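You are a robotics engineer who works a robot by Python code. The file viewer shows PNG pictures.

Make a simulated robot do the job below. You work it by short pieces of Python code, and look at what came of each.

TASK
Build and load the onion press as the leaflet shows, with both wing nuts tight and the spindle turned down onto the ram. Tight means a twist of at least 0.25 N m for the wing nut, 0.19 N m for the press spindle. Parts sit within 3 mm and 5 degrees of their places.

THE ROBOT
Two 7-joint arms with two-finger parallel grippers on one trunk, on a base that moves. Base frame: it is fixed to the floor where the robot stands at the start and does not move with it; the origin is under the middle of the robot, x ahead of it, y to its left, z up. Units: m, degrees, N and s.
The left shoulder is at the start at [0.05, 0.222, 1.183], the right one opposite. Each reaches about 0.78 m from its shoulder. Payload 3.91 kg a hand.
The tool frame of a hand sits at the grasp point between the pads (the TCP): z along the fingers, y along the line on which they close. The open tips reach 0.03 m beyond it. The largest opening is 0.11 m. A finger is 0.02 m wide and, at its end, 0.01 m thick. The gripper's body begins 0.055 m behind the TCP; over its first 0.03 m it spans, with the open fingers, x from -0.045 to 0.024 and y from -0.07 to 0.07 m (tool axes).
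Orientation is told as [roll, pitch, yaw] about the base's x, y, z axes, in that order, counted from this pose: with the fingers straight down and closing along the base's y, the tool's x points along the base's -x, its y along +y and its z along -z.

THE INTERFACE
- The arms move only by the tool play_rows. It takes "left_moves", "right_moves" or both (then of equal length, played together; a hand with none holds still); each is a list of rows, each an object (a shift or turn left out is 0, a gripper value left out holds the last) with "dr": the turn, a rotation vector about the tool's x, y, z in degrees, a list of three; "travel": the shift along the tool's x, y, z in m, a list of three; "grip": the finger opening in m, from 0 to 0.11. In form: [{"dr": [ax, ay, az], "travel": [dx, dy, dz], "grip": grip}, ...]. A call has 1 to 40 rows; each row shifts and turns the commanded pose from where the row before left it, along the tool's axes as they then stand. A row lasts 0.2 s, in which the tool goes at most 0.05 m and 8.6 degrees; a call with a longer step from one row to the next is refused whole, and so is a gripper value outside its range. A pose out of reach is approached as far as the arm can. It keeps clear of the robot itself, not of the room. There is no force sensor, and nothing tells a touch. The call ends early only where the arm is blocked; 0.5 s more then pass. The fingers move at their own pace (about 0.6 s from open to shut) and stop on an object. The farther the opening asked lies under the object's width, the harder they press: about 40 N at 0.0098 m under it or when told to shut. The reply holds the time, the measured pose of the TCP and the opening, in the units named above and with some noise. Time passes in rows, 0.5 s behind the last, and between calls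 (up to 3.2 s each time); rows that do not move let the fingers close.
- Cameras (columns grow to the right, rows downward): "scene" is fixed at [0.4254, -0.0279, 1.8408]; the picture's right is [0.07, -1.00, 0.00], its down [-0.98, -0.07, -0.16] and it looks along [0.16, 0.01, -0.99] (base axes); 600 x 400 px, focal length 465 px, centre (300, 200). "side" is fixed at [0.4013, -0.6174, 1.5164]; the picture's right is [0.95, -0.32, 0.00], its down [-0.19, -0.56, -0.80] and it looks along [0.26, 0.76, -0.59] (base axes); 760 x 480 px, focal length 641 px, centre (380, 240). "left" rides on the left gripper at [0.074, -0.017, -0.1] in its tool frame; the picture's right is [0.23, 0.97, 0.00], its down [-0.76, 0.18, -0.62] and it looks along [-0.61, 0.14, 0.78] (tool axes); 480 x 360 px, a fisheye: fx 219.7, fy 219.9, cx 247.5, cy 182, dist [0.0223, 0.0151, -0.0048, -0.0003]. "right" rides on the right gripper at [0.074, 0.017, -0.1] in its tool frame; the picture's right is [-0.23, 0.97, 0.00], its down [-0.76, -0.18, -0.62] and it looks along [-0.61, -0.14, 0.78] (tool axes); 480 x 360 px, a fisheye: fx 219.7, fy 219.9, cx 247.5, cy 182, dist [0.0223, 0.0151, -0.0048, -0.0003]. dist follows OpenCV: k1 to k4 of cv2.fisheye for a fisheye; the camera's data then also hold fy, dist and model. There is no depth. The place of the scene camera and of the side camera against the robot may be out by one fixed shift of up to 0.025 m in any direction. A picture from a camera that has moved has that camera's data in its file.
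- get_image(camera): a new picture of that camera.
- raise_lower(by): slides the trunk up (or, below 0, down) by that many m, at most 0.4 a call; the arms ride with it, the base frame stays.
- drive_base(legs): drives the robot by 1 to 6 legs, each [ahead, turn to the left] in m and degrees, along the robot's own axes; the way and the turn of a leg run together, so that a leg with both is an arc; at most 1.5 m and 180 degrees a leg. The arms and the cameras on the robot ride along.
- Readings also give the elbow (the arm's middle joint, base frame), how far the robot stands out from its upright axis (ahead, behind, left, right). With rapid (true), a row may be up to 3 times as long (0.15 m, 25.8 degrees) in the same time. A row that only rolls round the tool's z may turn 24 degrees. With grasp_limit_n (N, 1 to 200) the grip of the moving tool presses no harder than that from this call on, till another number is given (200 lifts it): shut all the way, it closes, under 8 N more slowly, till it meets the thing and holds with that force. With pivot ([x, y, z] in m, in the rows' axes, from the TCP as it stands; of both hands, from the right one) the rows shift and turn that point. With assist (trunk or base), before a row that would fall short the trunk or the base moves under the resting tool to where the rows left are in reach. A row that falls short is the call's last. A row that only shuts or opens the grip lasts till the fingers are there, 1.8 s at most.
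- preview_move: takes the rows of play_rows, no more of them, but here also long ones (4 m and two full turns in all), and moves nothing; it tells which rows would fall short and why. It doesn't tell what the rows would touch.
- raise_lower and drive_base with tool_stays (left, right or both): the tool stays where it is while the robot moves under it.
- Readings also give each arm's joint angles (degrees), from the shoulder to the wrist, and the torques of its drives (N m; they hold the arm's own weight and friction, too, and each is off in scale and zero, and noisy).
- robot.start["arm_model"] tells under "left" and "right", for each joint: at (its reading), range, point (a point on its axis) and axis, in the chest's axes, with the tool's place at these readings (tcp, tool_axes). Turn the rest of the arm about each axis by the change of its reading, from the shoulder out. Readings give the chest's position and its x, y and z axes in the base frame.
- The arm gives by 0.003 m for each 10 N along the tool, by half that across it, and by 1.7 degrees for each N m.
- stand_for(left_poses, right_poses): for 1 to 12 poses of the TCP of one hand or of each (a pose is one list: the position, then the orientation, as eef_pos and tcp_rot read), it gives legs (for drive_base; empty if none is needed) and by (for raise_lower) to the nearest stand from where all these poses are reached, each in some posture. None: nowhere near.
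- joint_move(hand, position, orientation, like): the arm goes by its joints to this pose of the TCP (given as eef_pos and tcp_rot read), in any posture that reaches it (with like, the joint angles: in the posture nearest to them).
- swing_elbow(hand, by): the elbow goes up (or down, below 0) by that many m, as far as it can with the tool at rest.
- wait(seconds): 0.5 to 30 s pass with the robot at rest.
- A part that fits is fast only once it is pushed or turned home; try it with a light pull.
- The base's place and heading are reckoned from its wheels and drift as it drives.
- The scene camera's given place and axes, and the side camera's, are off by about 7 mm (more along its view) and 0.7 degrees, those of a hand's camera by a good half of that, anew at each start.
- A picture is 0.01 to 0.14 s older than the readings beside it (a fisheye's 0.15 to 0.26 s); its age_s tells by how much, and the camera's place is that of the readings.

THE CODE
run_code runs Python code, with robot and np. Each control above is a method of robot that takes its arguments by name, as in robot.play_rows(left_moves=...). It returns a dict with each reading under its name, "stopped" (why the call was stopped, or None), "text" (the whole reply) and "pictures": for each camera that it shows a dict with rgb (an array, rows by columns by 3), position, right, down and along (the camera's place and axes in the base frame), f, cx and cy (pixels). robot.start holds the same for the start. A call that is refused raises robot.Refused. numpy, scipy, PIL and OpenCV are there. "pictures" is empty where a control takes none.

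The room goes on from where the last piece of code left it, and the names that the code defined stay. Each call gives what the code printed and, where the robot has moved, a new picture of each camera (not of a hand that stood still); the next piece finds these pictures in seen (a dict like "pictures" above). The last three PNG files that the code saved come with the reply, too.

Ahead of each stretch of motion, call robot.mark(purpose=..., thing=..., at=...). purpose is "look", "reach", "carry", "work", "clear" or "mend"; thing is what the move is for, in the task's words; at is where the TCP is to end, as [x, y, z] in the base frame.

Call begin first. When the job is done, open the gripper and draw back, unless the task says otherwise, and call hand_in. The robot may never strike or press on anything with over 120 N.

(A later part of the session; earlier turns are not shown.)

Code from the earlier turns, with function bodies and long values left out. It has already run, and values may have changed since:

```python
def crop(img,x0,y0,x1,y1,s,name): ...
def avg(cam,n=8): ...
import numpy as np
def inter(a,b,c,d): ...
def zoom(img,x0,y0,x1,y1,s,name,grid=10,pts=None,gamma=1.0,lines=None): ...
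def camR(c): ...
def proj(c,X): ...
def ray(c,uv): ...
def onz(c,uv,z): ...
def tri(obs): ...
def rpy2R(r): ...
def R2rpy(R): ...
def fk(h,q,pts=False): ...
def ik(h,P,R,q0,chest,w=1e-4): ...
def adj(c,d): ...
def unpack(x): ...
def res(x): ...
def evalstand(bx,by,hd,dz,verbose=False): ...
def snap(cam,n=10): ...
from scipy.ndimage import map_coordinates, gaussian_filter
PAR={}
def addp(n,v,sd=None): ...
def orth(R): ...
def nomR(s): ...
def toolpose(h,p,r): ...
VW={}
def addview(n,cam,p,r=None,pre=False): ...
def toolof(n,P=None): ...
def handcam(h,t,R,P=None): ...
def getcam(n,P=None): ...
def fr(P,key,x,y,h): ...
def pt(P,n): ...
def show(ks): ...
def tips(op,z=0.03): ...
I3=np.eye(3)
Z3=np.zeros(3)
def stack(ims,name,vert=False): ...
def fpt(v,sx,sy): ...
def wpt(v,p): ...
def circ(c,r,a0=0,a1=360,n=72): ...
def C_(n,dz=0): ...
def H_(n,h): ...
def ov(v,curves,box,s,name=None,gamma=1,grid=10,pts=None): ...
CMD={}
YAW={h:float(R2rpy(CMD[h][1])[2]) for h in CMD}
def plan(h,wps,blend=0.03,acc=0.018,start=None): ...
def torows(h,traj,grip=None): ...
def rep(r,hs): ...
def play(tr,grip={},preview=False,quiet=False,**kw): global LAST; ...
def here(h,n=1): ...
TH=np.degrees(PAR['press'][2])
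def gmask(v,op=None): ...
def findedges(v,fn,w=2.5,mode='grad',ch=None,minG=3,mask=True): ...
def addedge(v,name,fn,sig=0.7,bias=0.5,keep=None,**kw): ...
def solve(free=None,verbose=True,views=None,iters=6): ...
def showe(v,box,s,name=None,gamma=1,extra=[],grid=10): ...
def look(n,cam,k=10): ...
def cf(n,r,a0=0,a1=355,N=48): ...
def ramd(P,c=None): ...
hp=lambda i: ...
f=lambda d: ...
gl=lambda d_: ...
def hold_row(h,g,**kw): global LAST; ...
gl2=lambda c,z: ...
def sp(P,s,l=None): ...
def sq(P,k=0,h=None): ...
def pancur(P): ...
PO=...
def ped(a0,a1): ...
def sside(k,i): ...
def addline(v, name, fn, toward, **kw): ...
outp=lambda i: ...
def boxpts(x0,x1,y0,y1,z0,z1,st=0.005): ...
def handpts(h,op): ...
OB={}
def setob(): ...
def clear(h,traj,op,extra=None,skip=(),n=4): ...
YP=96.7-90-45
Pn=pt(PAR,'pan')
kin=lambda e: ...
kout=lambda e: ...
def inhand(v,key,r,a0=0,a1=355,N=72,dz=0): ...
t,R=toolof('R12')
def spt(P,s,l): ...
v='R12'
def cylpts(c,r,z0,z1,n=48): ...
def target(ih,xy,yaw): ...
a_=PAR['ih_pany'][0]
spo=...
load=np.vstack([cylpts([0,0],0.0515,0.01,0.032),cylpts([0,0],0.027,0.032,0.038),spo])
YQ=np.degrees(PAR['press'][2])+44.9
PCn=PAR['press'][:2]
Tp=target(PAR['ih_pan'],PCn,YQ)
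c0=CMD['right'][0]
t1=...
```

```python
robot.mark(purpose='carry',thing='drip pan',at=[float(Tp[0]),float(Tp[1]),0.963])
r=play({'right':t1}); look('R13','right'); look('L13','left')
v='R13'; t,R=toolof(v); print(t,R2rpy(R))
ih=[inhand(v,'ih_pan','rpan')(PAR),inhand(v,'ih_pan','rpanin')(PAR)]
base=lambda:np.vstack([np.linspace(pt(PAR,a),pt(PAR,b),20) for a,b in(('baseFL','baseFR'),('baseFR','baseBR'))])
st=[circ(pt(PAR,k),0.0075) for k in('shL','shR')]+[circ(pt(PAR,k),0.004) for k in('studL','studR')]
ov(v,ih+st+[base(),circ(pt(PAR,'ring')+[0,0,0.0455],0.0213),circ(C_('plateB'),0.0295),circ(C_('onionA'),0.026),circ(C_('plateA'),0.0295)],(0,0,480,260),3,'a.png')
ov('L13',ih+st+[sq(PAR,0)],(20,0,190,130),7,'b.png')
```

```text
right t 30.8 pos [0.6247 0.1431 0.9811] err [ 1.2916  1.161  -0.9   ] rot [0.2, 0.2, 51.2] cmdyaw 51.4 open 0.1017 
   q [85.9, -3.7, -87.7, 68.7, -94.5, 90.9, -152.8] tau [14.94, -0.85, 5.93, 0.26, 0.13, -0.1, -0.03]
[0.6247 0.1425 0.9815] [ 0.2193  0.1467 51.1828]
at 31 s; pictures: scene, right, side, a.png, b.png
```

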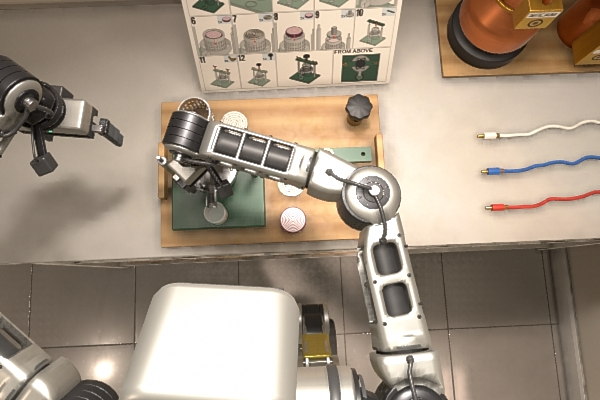

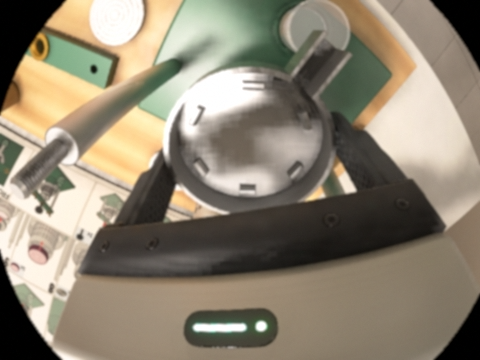

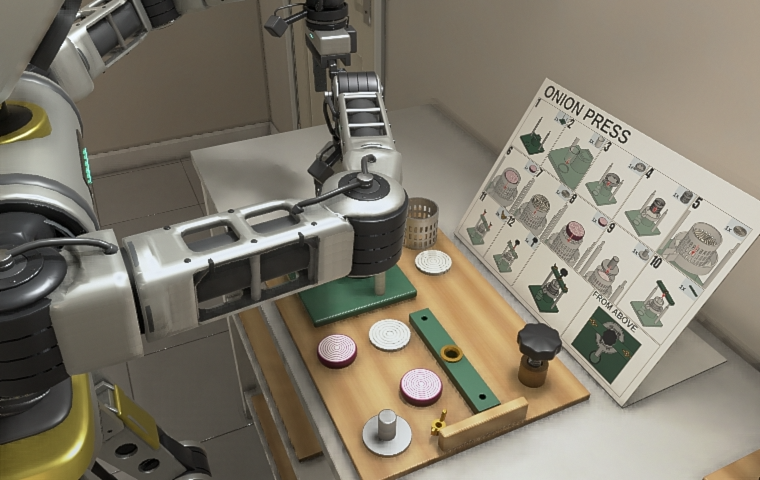

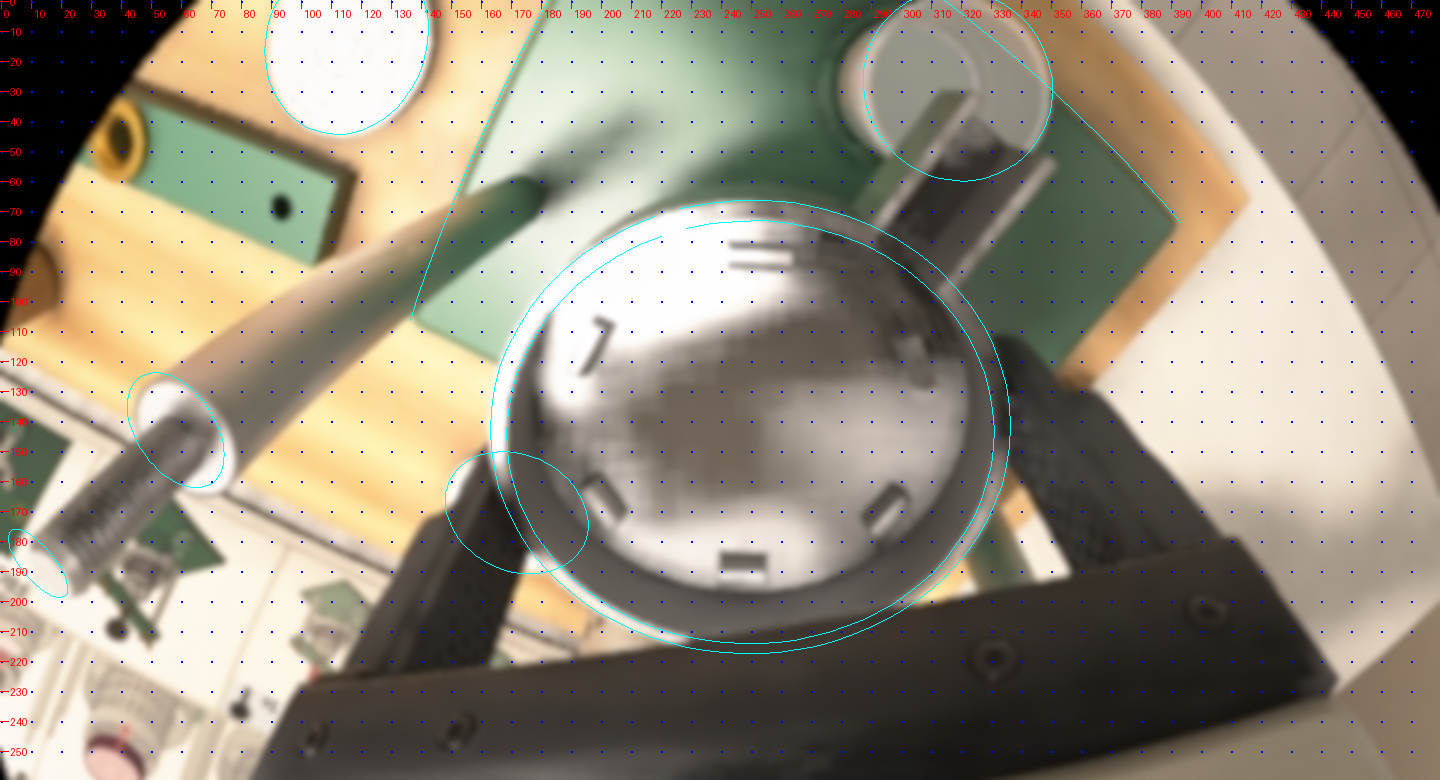

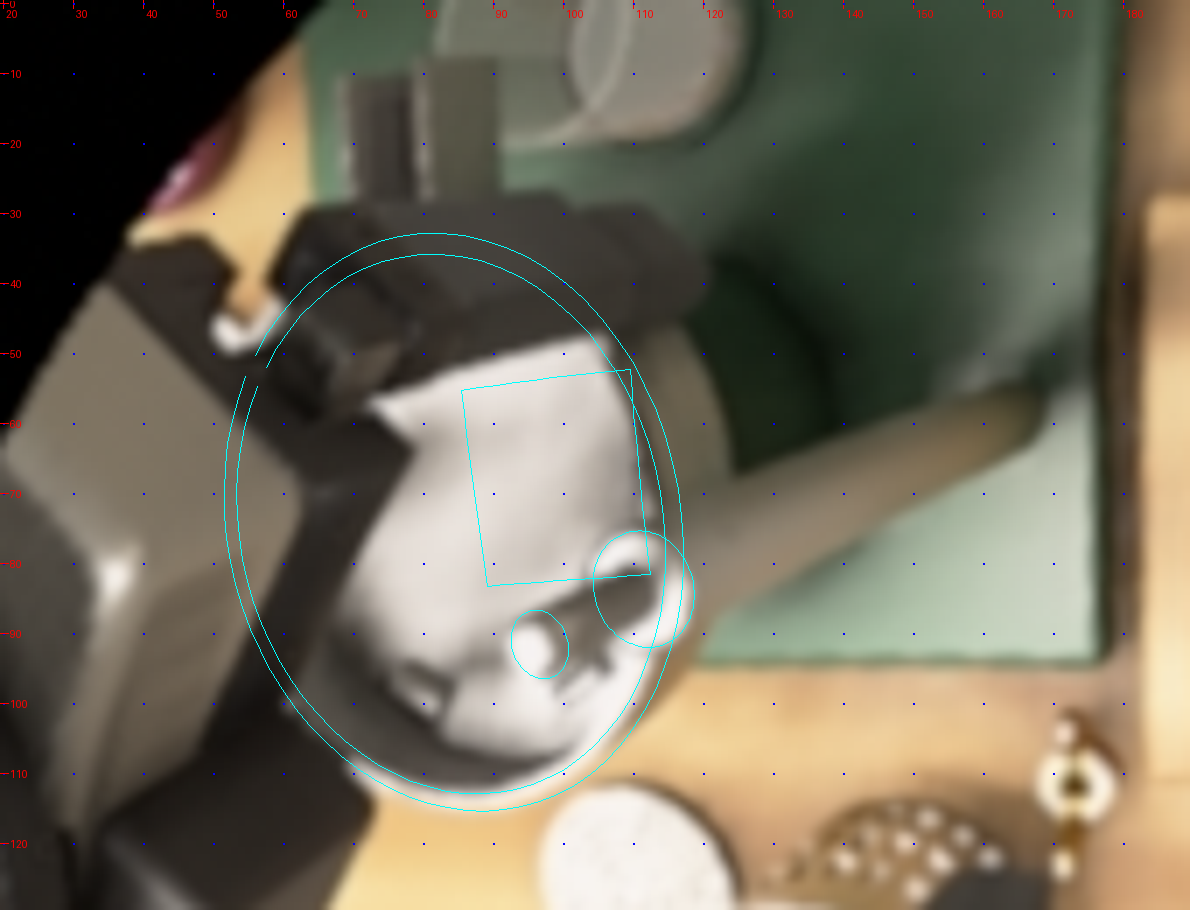

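```python
addp('rpost',0.0075,0.001); addp('rstud',0.0038,0.001)
v='R13'
addedge(v,'plateB',cf('plateB','rplate'),mode='down',ch=[0,0,1],w=3,minG=8); addedge(v,'holeL',cf('holeL','rhole',N=16),mode='up',ch=[0,1,0],w=2.5,minG=4,bias=0.3)
addedge(v,'bush',cf('bush','rbush'),mode='down',ch=[1,0,0],w=3,minG=6,keep=lambda e:e[:,0]>33)
PO+=[(v,'baseFL',(393,73.5),0.8),(v,'baseBR',(137,106.5),0.8),(v,'trayFL',(416.5,66),0.8),(v,'shR',(61.8,144.7),0.8),(v,'studR',(14.5,188),1.5)]
solve()
addedge(v,'shR',cf('shR','rpost',N=36),mode='down',w=3,minG=8,keep=lambda e:(e[:,0]-61)*0.75-(e[:,1]-145)*0.66>-7)
addedge('L2','shL',cf('shL','rpost',N=30),mode='down',ch=[0,0,1],w=2,minG=8,keep=lambda e:~((e[:,0]<107)&(e[:,1]>81)))
def silh(n,r,h0,h1,s,N=16):
    def f(P,c):
        q=pt(P,n); d=q[:2]-c['position'][:2]; D=np.linalg.norm(d); d=d/D; rr=P[r][0]; nn=np.array([-d[1],d[0]])*s
        o=q[:2]+rr*(nn*np.sqrt(1-(rr/D)**2)-d*rr/D)
        return np.stack([np.full(N,o[0]),np.full(N,o[1]),P['zt'][0]+np.linspace(h0,h1,N)],1)
    return f
for v,n,h0 in(('R13','shR',0.03),('L2','shL',0.03),('S0','shL',0.07),('S0','shR',0.03),('L1','shL',0.03)):
    for s_ in(1,-1): addedge(v,n+str(s_),silh(n,'rpost',h0,0.15,s_),w=2,minG=6,bias=0.2,sig=0.9)
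solve(); show(['press','half','zt','hsh','hstud','hped','sock','rpost','ih_pan','cam_right','v_R13'])
t,R=toolof('R13'); pc_=t+R@PAR['ih_pan']; print('tool',t,R2rpy(R),'pan',pc_,'foot',t+R@(PAR['ih_pan']+[0,0,0.024]))
stack([showe('R13',(0,30,200,215),5),showe('L2',(80,40,180,110),6)],'a.png')
```

```text
rms 0.4 n 2798 it 3
rms 0.41 n 2997 it 3
press [0.6243 0.1429 0.1149] +- [0.0003 0.0002 0.0017]
half [0.0781] +- [0.0001]
zt [0.8677] +- [0.0009]
hsh [0.1588] +- [0.0007]
hstud [0.182] +- [0.0008]
hped [0.0585] +- [0.0008]
sock [0.0196 0.023  0.0654] +- [0.0004 0.0004 0.0009]
rpost [0.0076] +- [0.0001]
ih_pan [-0.0009 -0.0002  0.0102] +- [0.0003 0.0002 0.0004]
cam_right [-0.0032  0.0038  0.0068 -0.0056  0.007  -0.0017] +- [0.0002 0.0003 0.0005 0.0011 0.0011 0.001 ]
v_R13 [-0.0002 -0.0007  0.0006 -0.     -0.0006 -0.0004] +- [0.0003 0.0003 0.0003 0.001  0.0011 0.001 ]
tool [0.6245 0.1417 0.9821] [ 0.1942  0.1272 51.1593] pan [0.6251 0.1423 0.9719] foot [0.6251 0.1423 0.9479]
at 31 s; pictures: a.png
```

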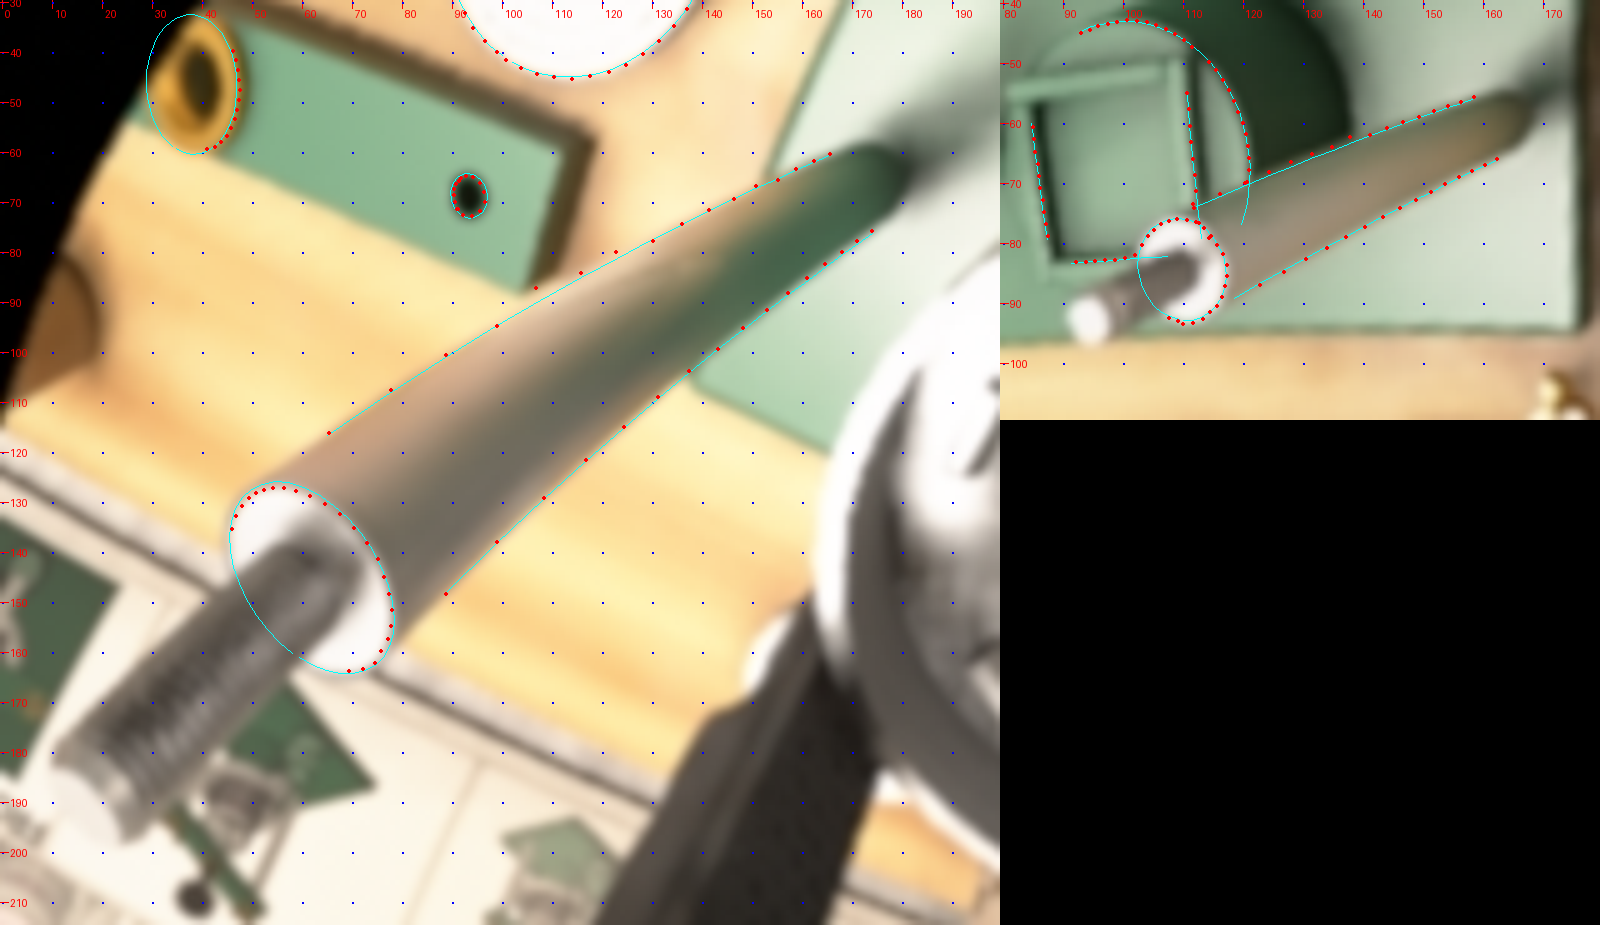

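```python
c0=CMD['right'][0]; d=PAR['press'][:2]-pc_[:2]; Tp2=c0[:2]+d
t1=plan('right',[([*Tp2,0.974],YQ+0.25,0.008),([*Tp2,0.9632],YQ+0.25,0.004)],blend=0.002)
r=play({'right':t1}); look('R14','right'); look('L14','left')
v='R14'; t,R=toolof(v); print(t,R2rpy(R))
ih=[inhand(v,'ih_pan','rpan')(PAR),inhand(v,'ih_pan','rpanin')(PAR)]
ov(v,ih+[circ(pt(PAR,'shR'),0.0076),circ(pt(PAR,'ring')+[0,0,0.0455],0.0213),circ(C_('plateB'),0.0295)],(0,0,480,260),3,'a.png')
```

```text
right t 31.9 pos [0.6239 0.1426 0.9669] err [1.3683 0.0374 3.7   ] rot [0.1, -0.1, 51.5] cmdyaw 51.6 open 0.1017 
   q [85.3, -3.6, -88.2, 69.0, -95.2, 90.2, -153.0] tau [11.14, -1.49, 4.64, 0.71, 0.64, -0.11, -0.02]
[0.6234 0.1427 0.9671] [ 0.0532 -0.1648 51.5253]
at 32 s; pictures: scene, right, side, a.png
```

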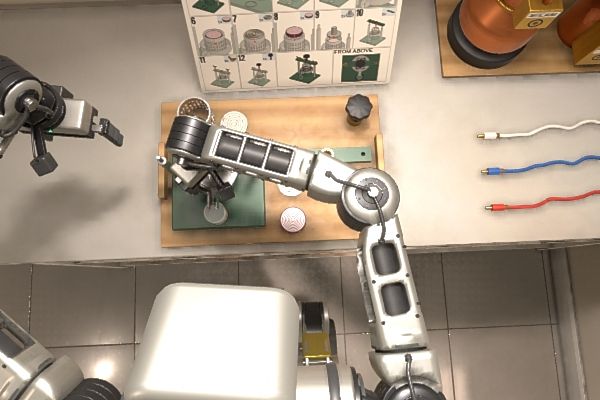

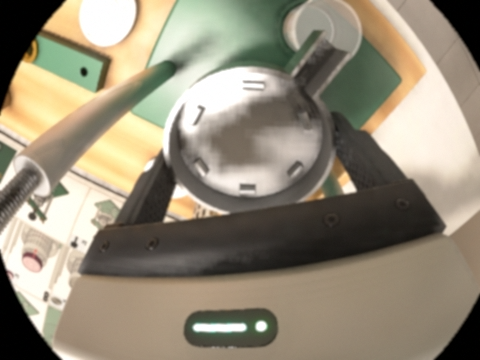

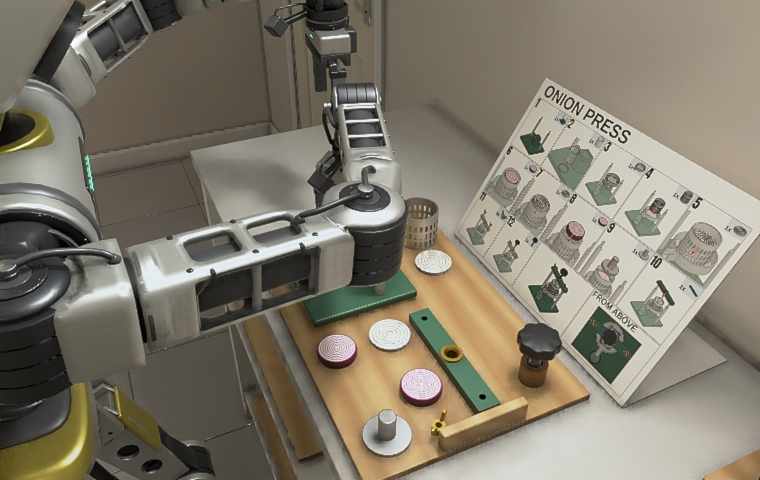

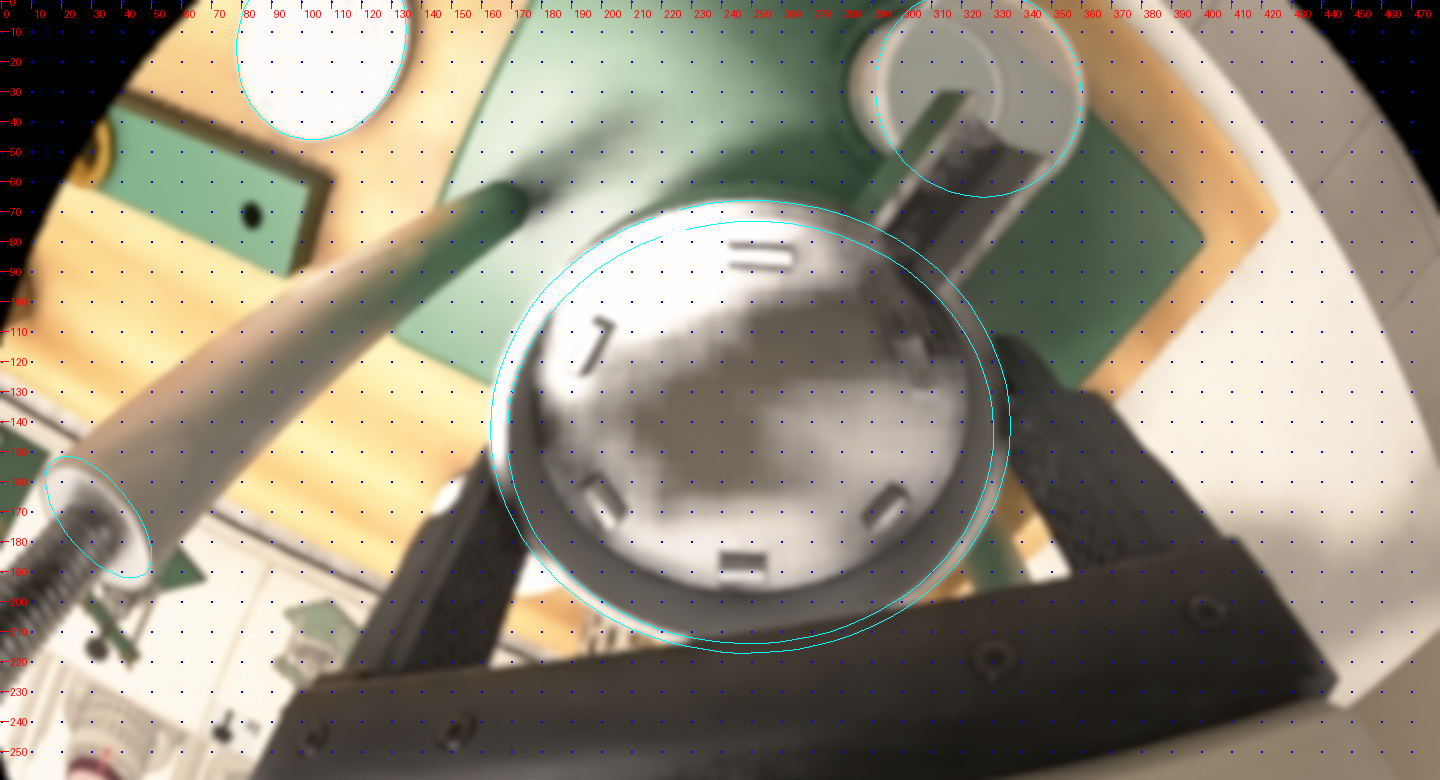

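```python
cs=getcam('S0'); pz=pt(PAR,'pan')
cur=[circ(pz-[0,0,d],0.0511,200,310) for d in(0,0.020,0.025)]
a=ov('S0',cur,(455,322,515,356),20); b=ov('S0',[],(455,322,515,356),20); stack([a,b],'a.png',True)
cur=[sq(PAR,1),sq(PAR,1,PAR['sock'][2]-0.005)[10:30]]
a=ov('S0',cur,(334,228,380,258),24); b=ov('S0',[],(334,228,380,258),24,gamma=0.6); stack([a,b],'b.png',True)
def prof(v,pts):
    uv=proj(getcam(v),pts); im=VW[v][1].get('fl',VW[v][1]['rgb'].astype(float)); return np.stack([map_coordinates(im[...,k],[uv[:,1],uv[:,0]],order=3) for k in range(3)],1).mean(0)
print('pan wall'); 
for d in np.arange(0.016,0.033,0.001): print(round(pz[2]-d,4),prof('S0',circ(pz-[0,0,d],0.0511,225,275,30)).round(0))
print('socket wall')
for h in np.arange(0.068,0.055,-0.001): print(round(PAR['zt'][0]+h,4),prof('S0',sq(PAR,1,h)[12:18]).round(0),prof('S0',sq(PAR,1,h)[22:26]).round(0),prof('L2',sq(PAR,1,h)[31:35]).round(0))
```

```text
pan wall
0.8808 [119.  94.  60.]
0.8798 [118.  94.  60.]
0.8788 [118.  94.  62.]
0.8778 [118.  95.  64.]
0.8768 [114.  93.  64.]
0.8758 [103.  83.  56.]
0.8748 [83. 65. 41.]
0.8738 [68. 50. 28.]
0.8728 [62. 46. 26.]
0.8718 [65. 50. 30.]
0.8708 [71. 55. 35.]
0.8698 [76. 59. 39.]
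0.8688 [83. 65. 43.]
0.8678 [95. 75. 50.]
0.8668 [109.  86.  59.]
0.8658 [122.  97.  66.]
0.8648 [132. 105.  72.]
socket wall
0.9357 [108. 140. 119.] [ 88. 123. 100.] [153. 176. 151.]
0.9347 [113. 141. 122.] [ 83. 117.  96.] [138. 159. 136.]
0.9337 [ 86. 112.  94.] [ 73. 106.  85.] [115. 135. 113.]
0.9327 [50. 73. 57.] [58. 89. 69.] [ 89. 108.  87.]
0.9317 [30. 51. 36.] [40. 70. 51.] [65. 82. 63.]
0.9307 [24. 45. 31.] [26. 54. 36.] [49. 64. 47.]
0.9297 [25. 48. 33.] [19. 47. 29.] [46. 60. 43.]
0.9287 [35. 59. 43.] [23. 51. 33.] [55. 69. 53.]
0.9277 [51. 77. 60.] [34. 63. 45.] [73. 86. 70.]
0.9267 [62. 90. 73.] [48. 78. 59.] [ 90. 105.  88.]
0.9257 [64. 94. 76.] [60. 90. 72.] [105. 119. 102.]
0.9247 [64. 95. 76.] [68. 99. 79.] [115. 130. 112.]
0.9237 [64. 96. 76.] [ 71. 103.  83.] [121. 137. 119.]
0.9227 [66. 97. 77.] [ 72. 105.  85.] [125. 142. 122.]
at 32 s; pictures: a.png, b.png
```

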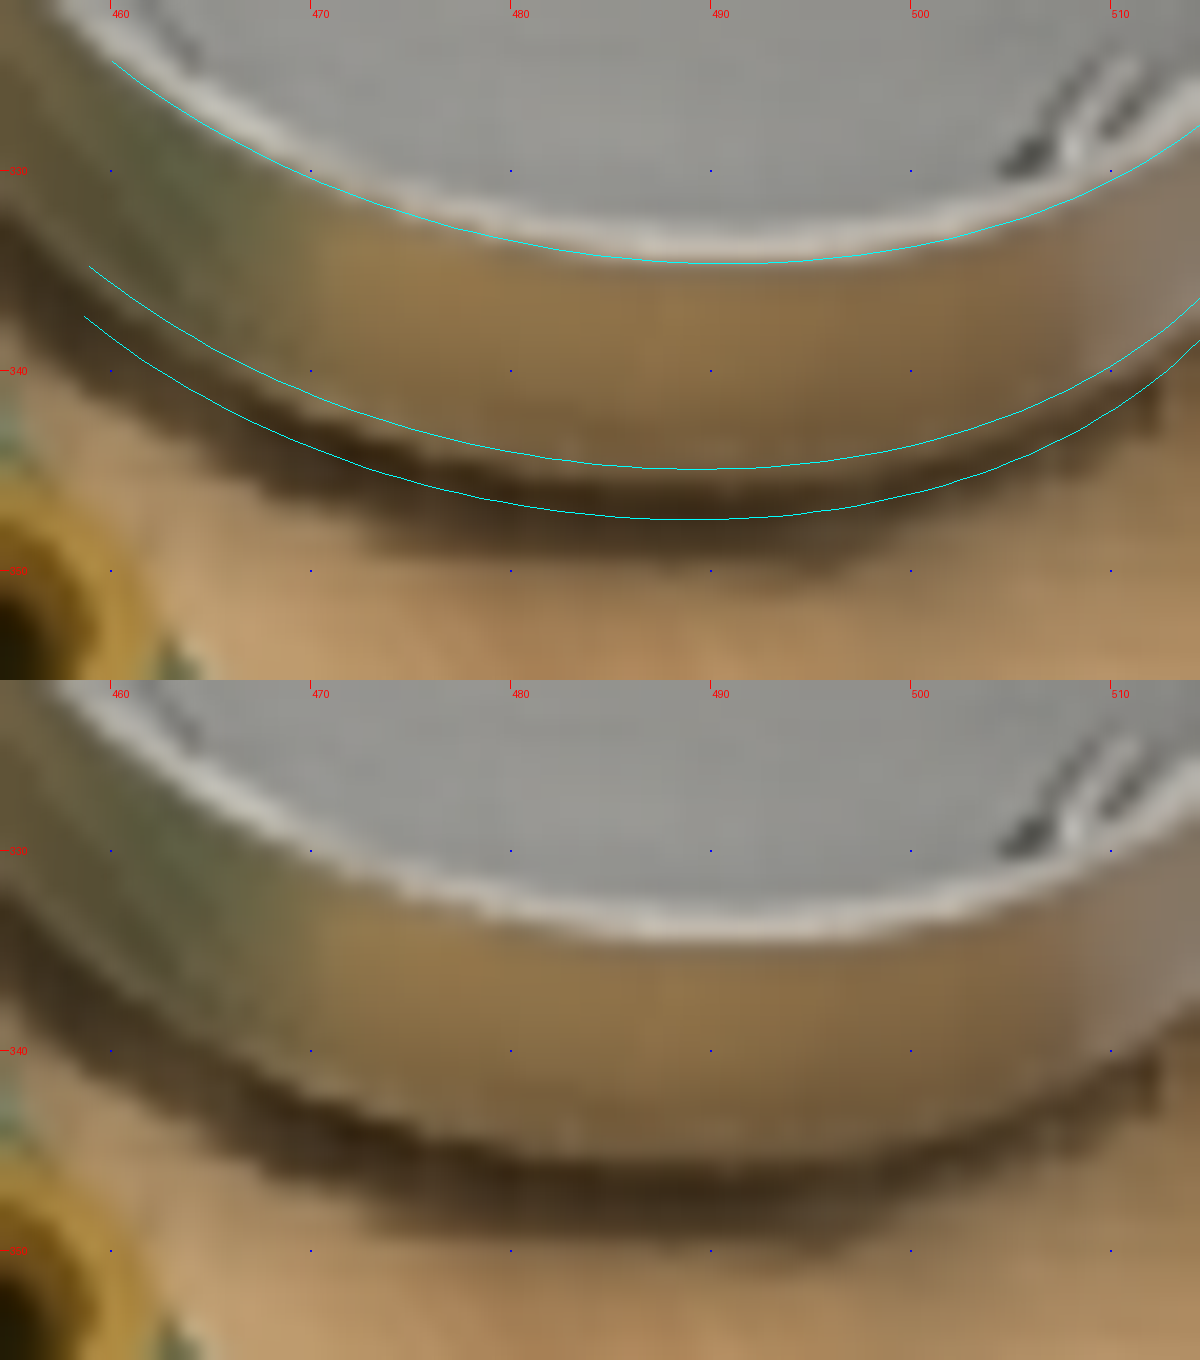

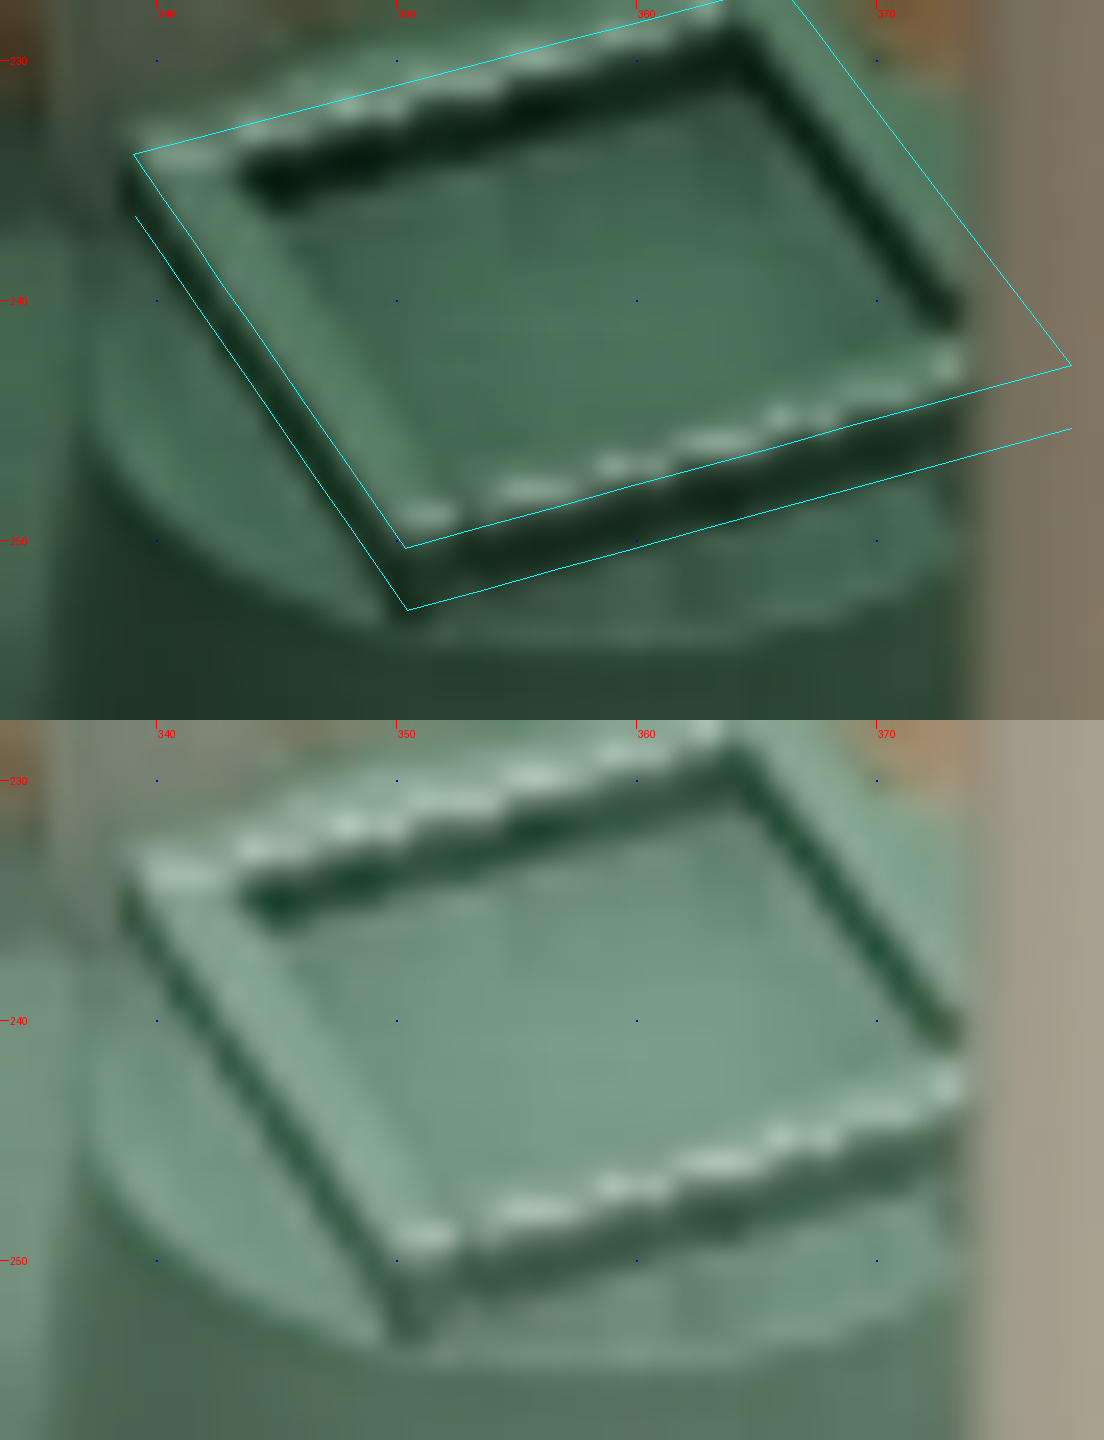

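```python
robot.mark(purpose='clear',thing='drip pan',at=[float(Tp2[0]),float(Tp2[1]),1.10])
t1=np.vstack([plan('right',[([*Tp2,0.9662],YAW['right'],0.004)])]); 
r=play({'right':np.vstack([t1[-1:],t1[-1:]])},{'right':{0:0.11}}); look('R15','right',6)
c=handcam('right',Z3,I3)
for uv in[(100,226),(412,180),(445,226),(78,272)]:
    d=ray(c,uv); print(uv,c['position']+d*(0.024-c['position'][0])/d[0])
for v in('S0','C0','L1','L2'):
    addedge(v,'bask',cf('basket','rbask'),mode='down',ch=[-0.4,0,1],w=1.5,minG=6) if v in('C0','L1') else None
addedge('S0','baskin',cf('basket','rbaskin'),mode='up',w=1.5,minG=5); 
addedge('S0','bask',cf('basket','rbask',20,170),mode='up',w=1.5,minG=5)
addedge('L1','baskin',cf('basket','rbaskin'),mode='up',w=1.5,minG=5)
solve(); show(['basket','rbask','rbaskin','plateA'])
setob(); OB['pan']=(fr(PAR,'press',0,0,0.09),0.0515)
Bk=pt(PAR,'basket'); On=pt(PAR,'onionB'); YL=40
tR=plan('right',[([*Tp2,1.105],YAW['right'],0.04),([0.63,-0.03,1.10],25,0.047),([On[0],On[1],1.01],TH,0.047),([On[0],On[1],0.945],TH,0.03)],blend=[0.03,0.06,0.03])
tL=plan('left',[([0.735,0.30,1.085],22,0.047),([Bk[0],Bk[1],1.04],YL,0.047),([Bk[0],Bk[1],0.975],YL,0.03)],blend=[0.05,0.03]); tL=np.vstack([here('left',4),tL])
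clear('right',tR,0.11,skip=('pan',)); clear('left',tL,0.11)
def hh(tL,tR,opL=0.11,opR=0.11):
    from scipy.spatial import cKDTree
    n=max(len(tL),len(tR)); ds=[]
    for i in range(n):
        a,b=tL[min(i,len(tL)-1)],tR[min(i,len(tR)-1)]
        A=a[:3]+handpts('left',opL)@rpy2R(a[3:]).T; B=b[:3]+handpts('right',opR)@rpy2R(b[3:]).T; ds.append(cKDTree(A).query(B)[0].min())
    print('hand to hand',np.round(ds,3))
hh(tL,tR); play({'right':tR,'left':tL},preview=True)
v='R15'; ov(v,[circ(fr(PAR,'press',0,0,0.9569-PAR['zt'][0]),r_) for r_ in(0.0511,0.0477)]+[circ(pt(PAR,'shR'),0.0076),circ(C_('plateB'),0.0295)],(0,0,480,260),3,'a.png')
```

```text
right t 32.5 pos [0.6217 0.1425 0.9664] err [-0.8317 -0.0626  0.2   ] rot [0.1, -0.1, 51.5] cmdyaw 51.6 open 0.1099 
   q [85.3, -3.5, -88.3, 69.4, -95.1, 90.1, -152.7] tau [14.68, -0.93, 5.87, 0.7, 0.19, 0.02, 0.06]
(100, 226) [ 0.024  -0.0515 -0.0541]
(412, 180) [ 0.024   0.052  -0.0566]
(445, 226) [ 0.024   0.0518 -0.0742]
(78, 272) [ 0.024  -0.051  -0.0738]
rms 0.42 n 3216 it 2
basket [0.7433 0.1969 0.0637] +- [0.0004 0.0003 0.0008]
rbask [0.0345] +- [0.0006]
rbaskin [0.0309] +- [0.0006]
plateA [0.7427 0.1209] +- [0.0004 0.0003]
clearance [('postL', (0.004, 0)), ('studL', (0.0049, 0)), ('studR', (0.0072, 0)), ('ped', (0.0162, 0))]
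clearance [('basket', (0.0242, 13)), ('studL', (0.0524, 13)), ('nutL', (0.0539, 13)), ('postL', (0.0562, 13))]
hand to hand [0.048 0.047 0.047 0.047 0.066 0.101 0.138 0.16  0.162 0.152 0.146 0.147 0.147 0.147]
14 rows: every row is in reach
at 33 s; pictures: scene, right, side, a.png
```

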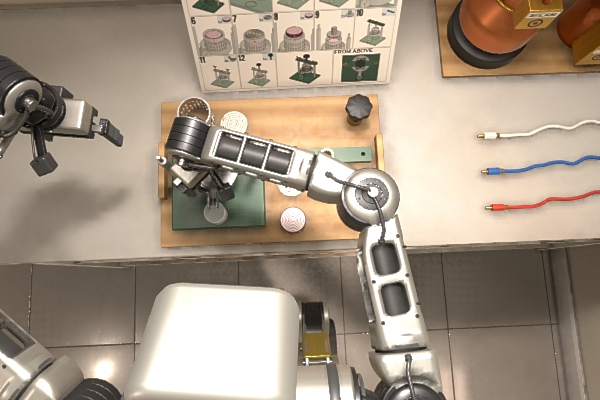

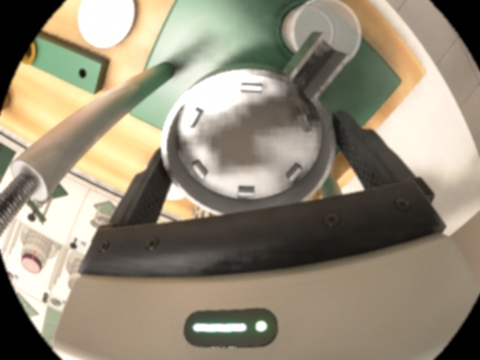

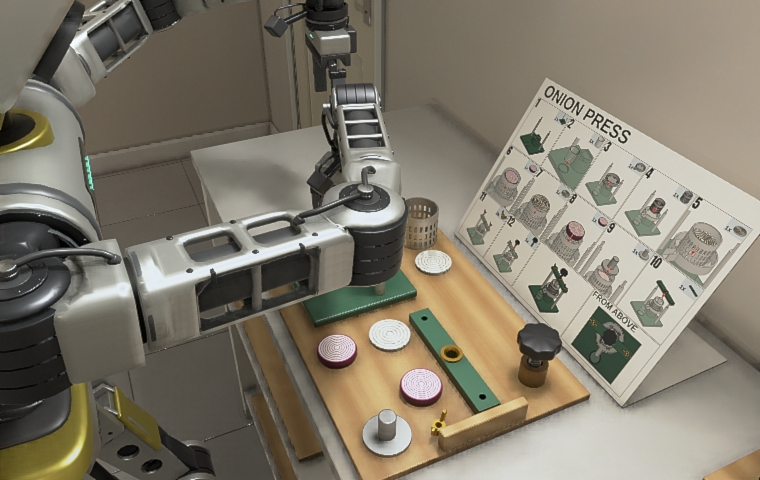

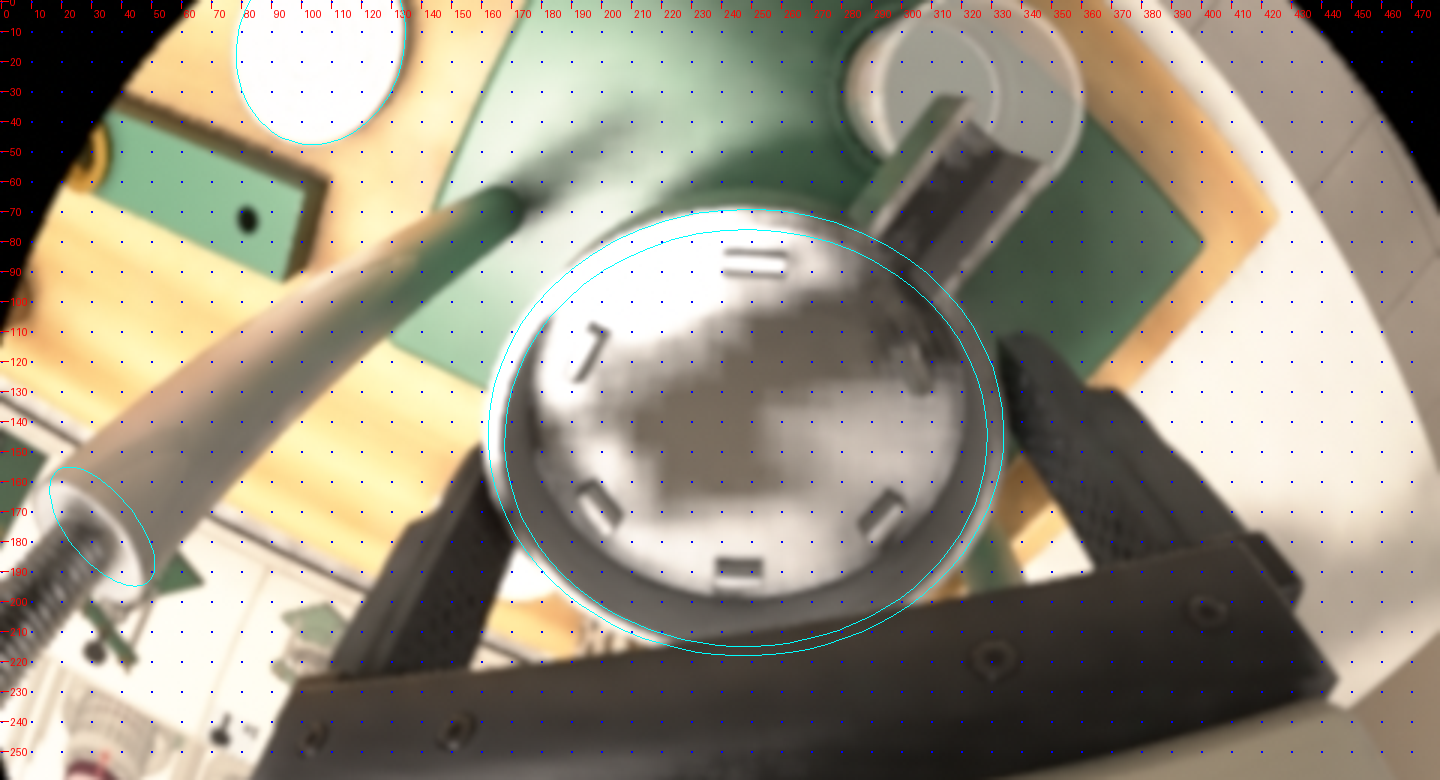

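```python
robot.mark(purpose='reach',thing='basket',at=[float(Bk[0]),float(Bk[1]),0.94])
r=play({'right':tR,'left':tL},{'right':{6:0.075},'left':{5:0.092}})
look('R16','right'); look('L16','left'); look('S16','side',8); look('C16','scene',6)
addp('pan2',[*PAR['press'][:2],0.9569-PAR['zt'][0]],0.003)
pc2=lambda:[circ(pt(PAR,'pan2'),r_) for r_ in(0.0511,0.0477)]+[circ(pt(PAR,'pan2')-[0,0,0.0218],0.0511,190,320),circ(pt(PAR,'ring')+[0,0,0.0455],0.0213)]
stack([ov('S16',[],(285,195,405,300),6),ov('S16',pc2(),(285,195,405,300),6)],'a.png')
ov('L16',pc2()+[circ(C_('basket'),0.0345),circ(C_('basket'),0.031),circ(C_('plateA'),0.0295),circ(C_('nutL'),0.004)],(60,0,420,240),4,'b.png')
```

```text
right t 35.8 pos [ 0.6272 -0.1165  0.9449] err [-2.2341  0.724  -0.1   ] rot [0.1, 0.2, 6.3] cmdyaw 6.5 open 0.0748 
   q [82.3, 44.5, -89.4, 106.0, -96.4, 86.9, -118.8] tau [12.61, 0.64, 6.04, 0.56, 0.15, -0.08, -0.02]
left t 35.8 pos [0.7431 0.1952 0.9748] err [-0.2221 -1.6961 -0.2   ] rot [-0.1, -0.1, 39.8] cmdyaw 40.0 open 0.0922 
   q [88.8, 17.7, -91.8, 57.2, -89.8, 87.4, -106.6] tau [10.46, 0.11, 5.4, -0.62, 0.09, -0.05, 0.03]
at 36 s; pictures: scene, right, left, side, a.png, b.png
```

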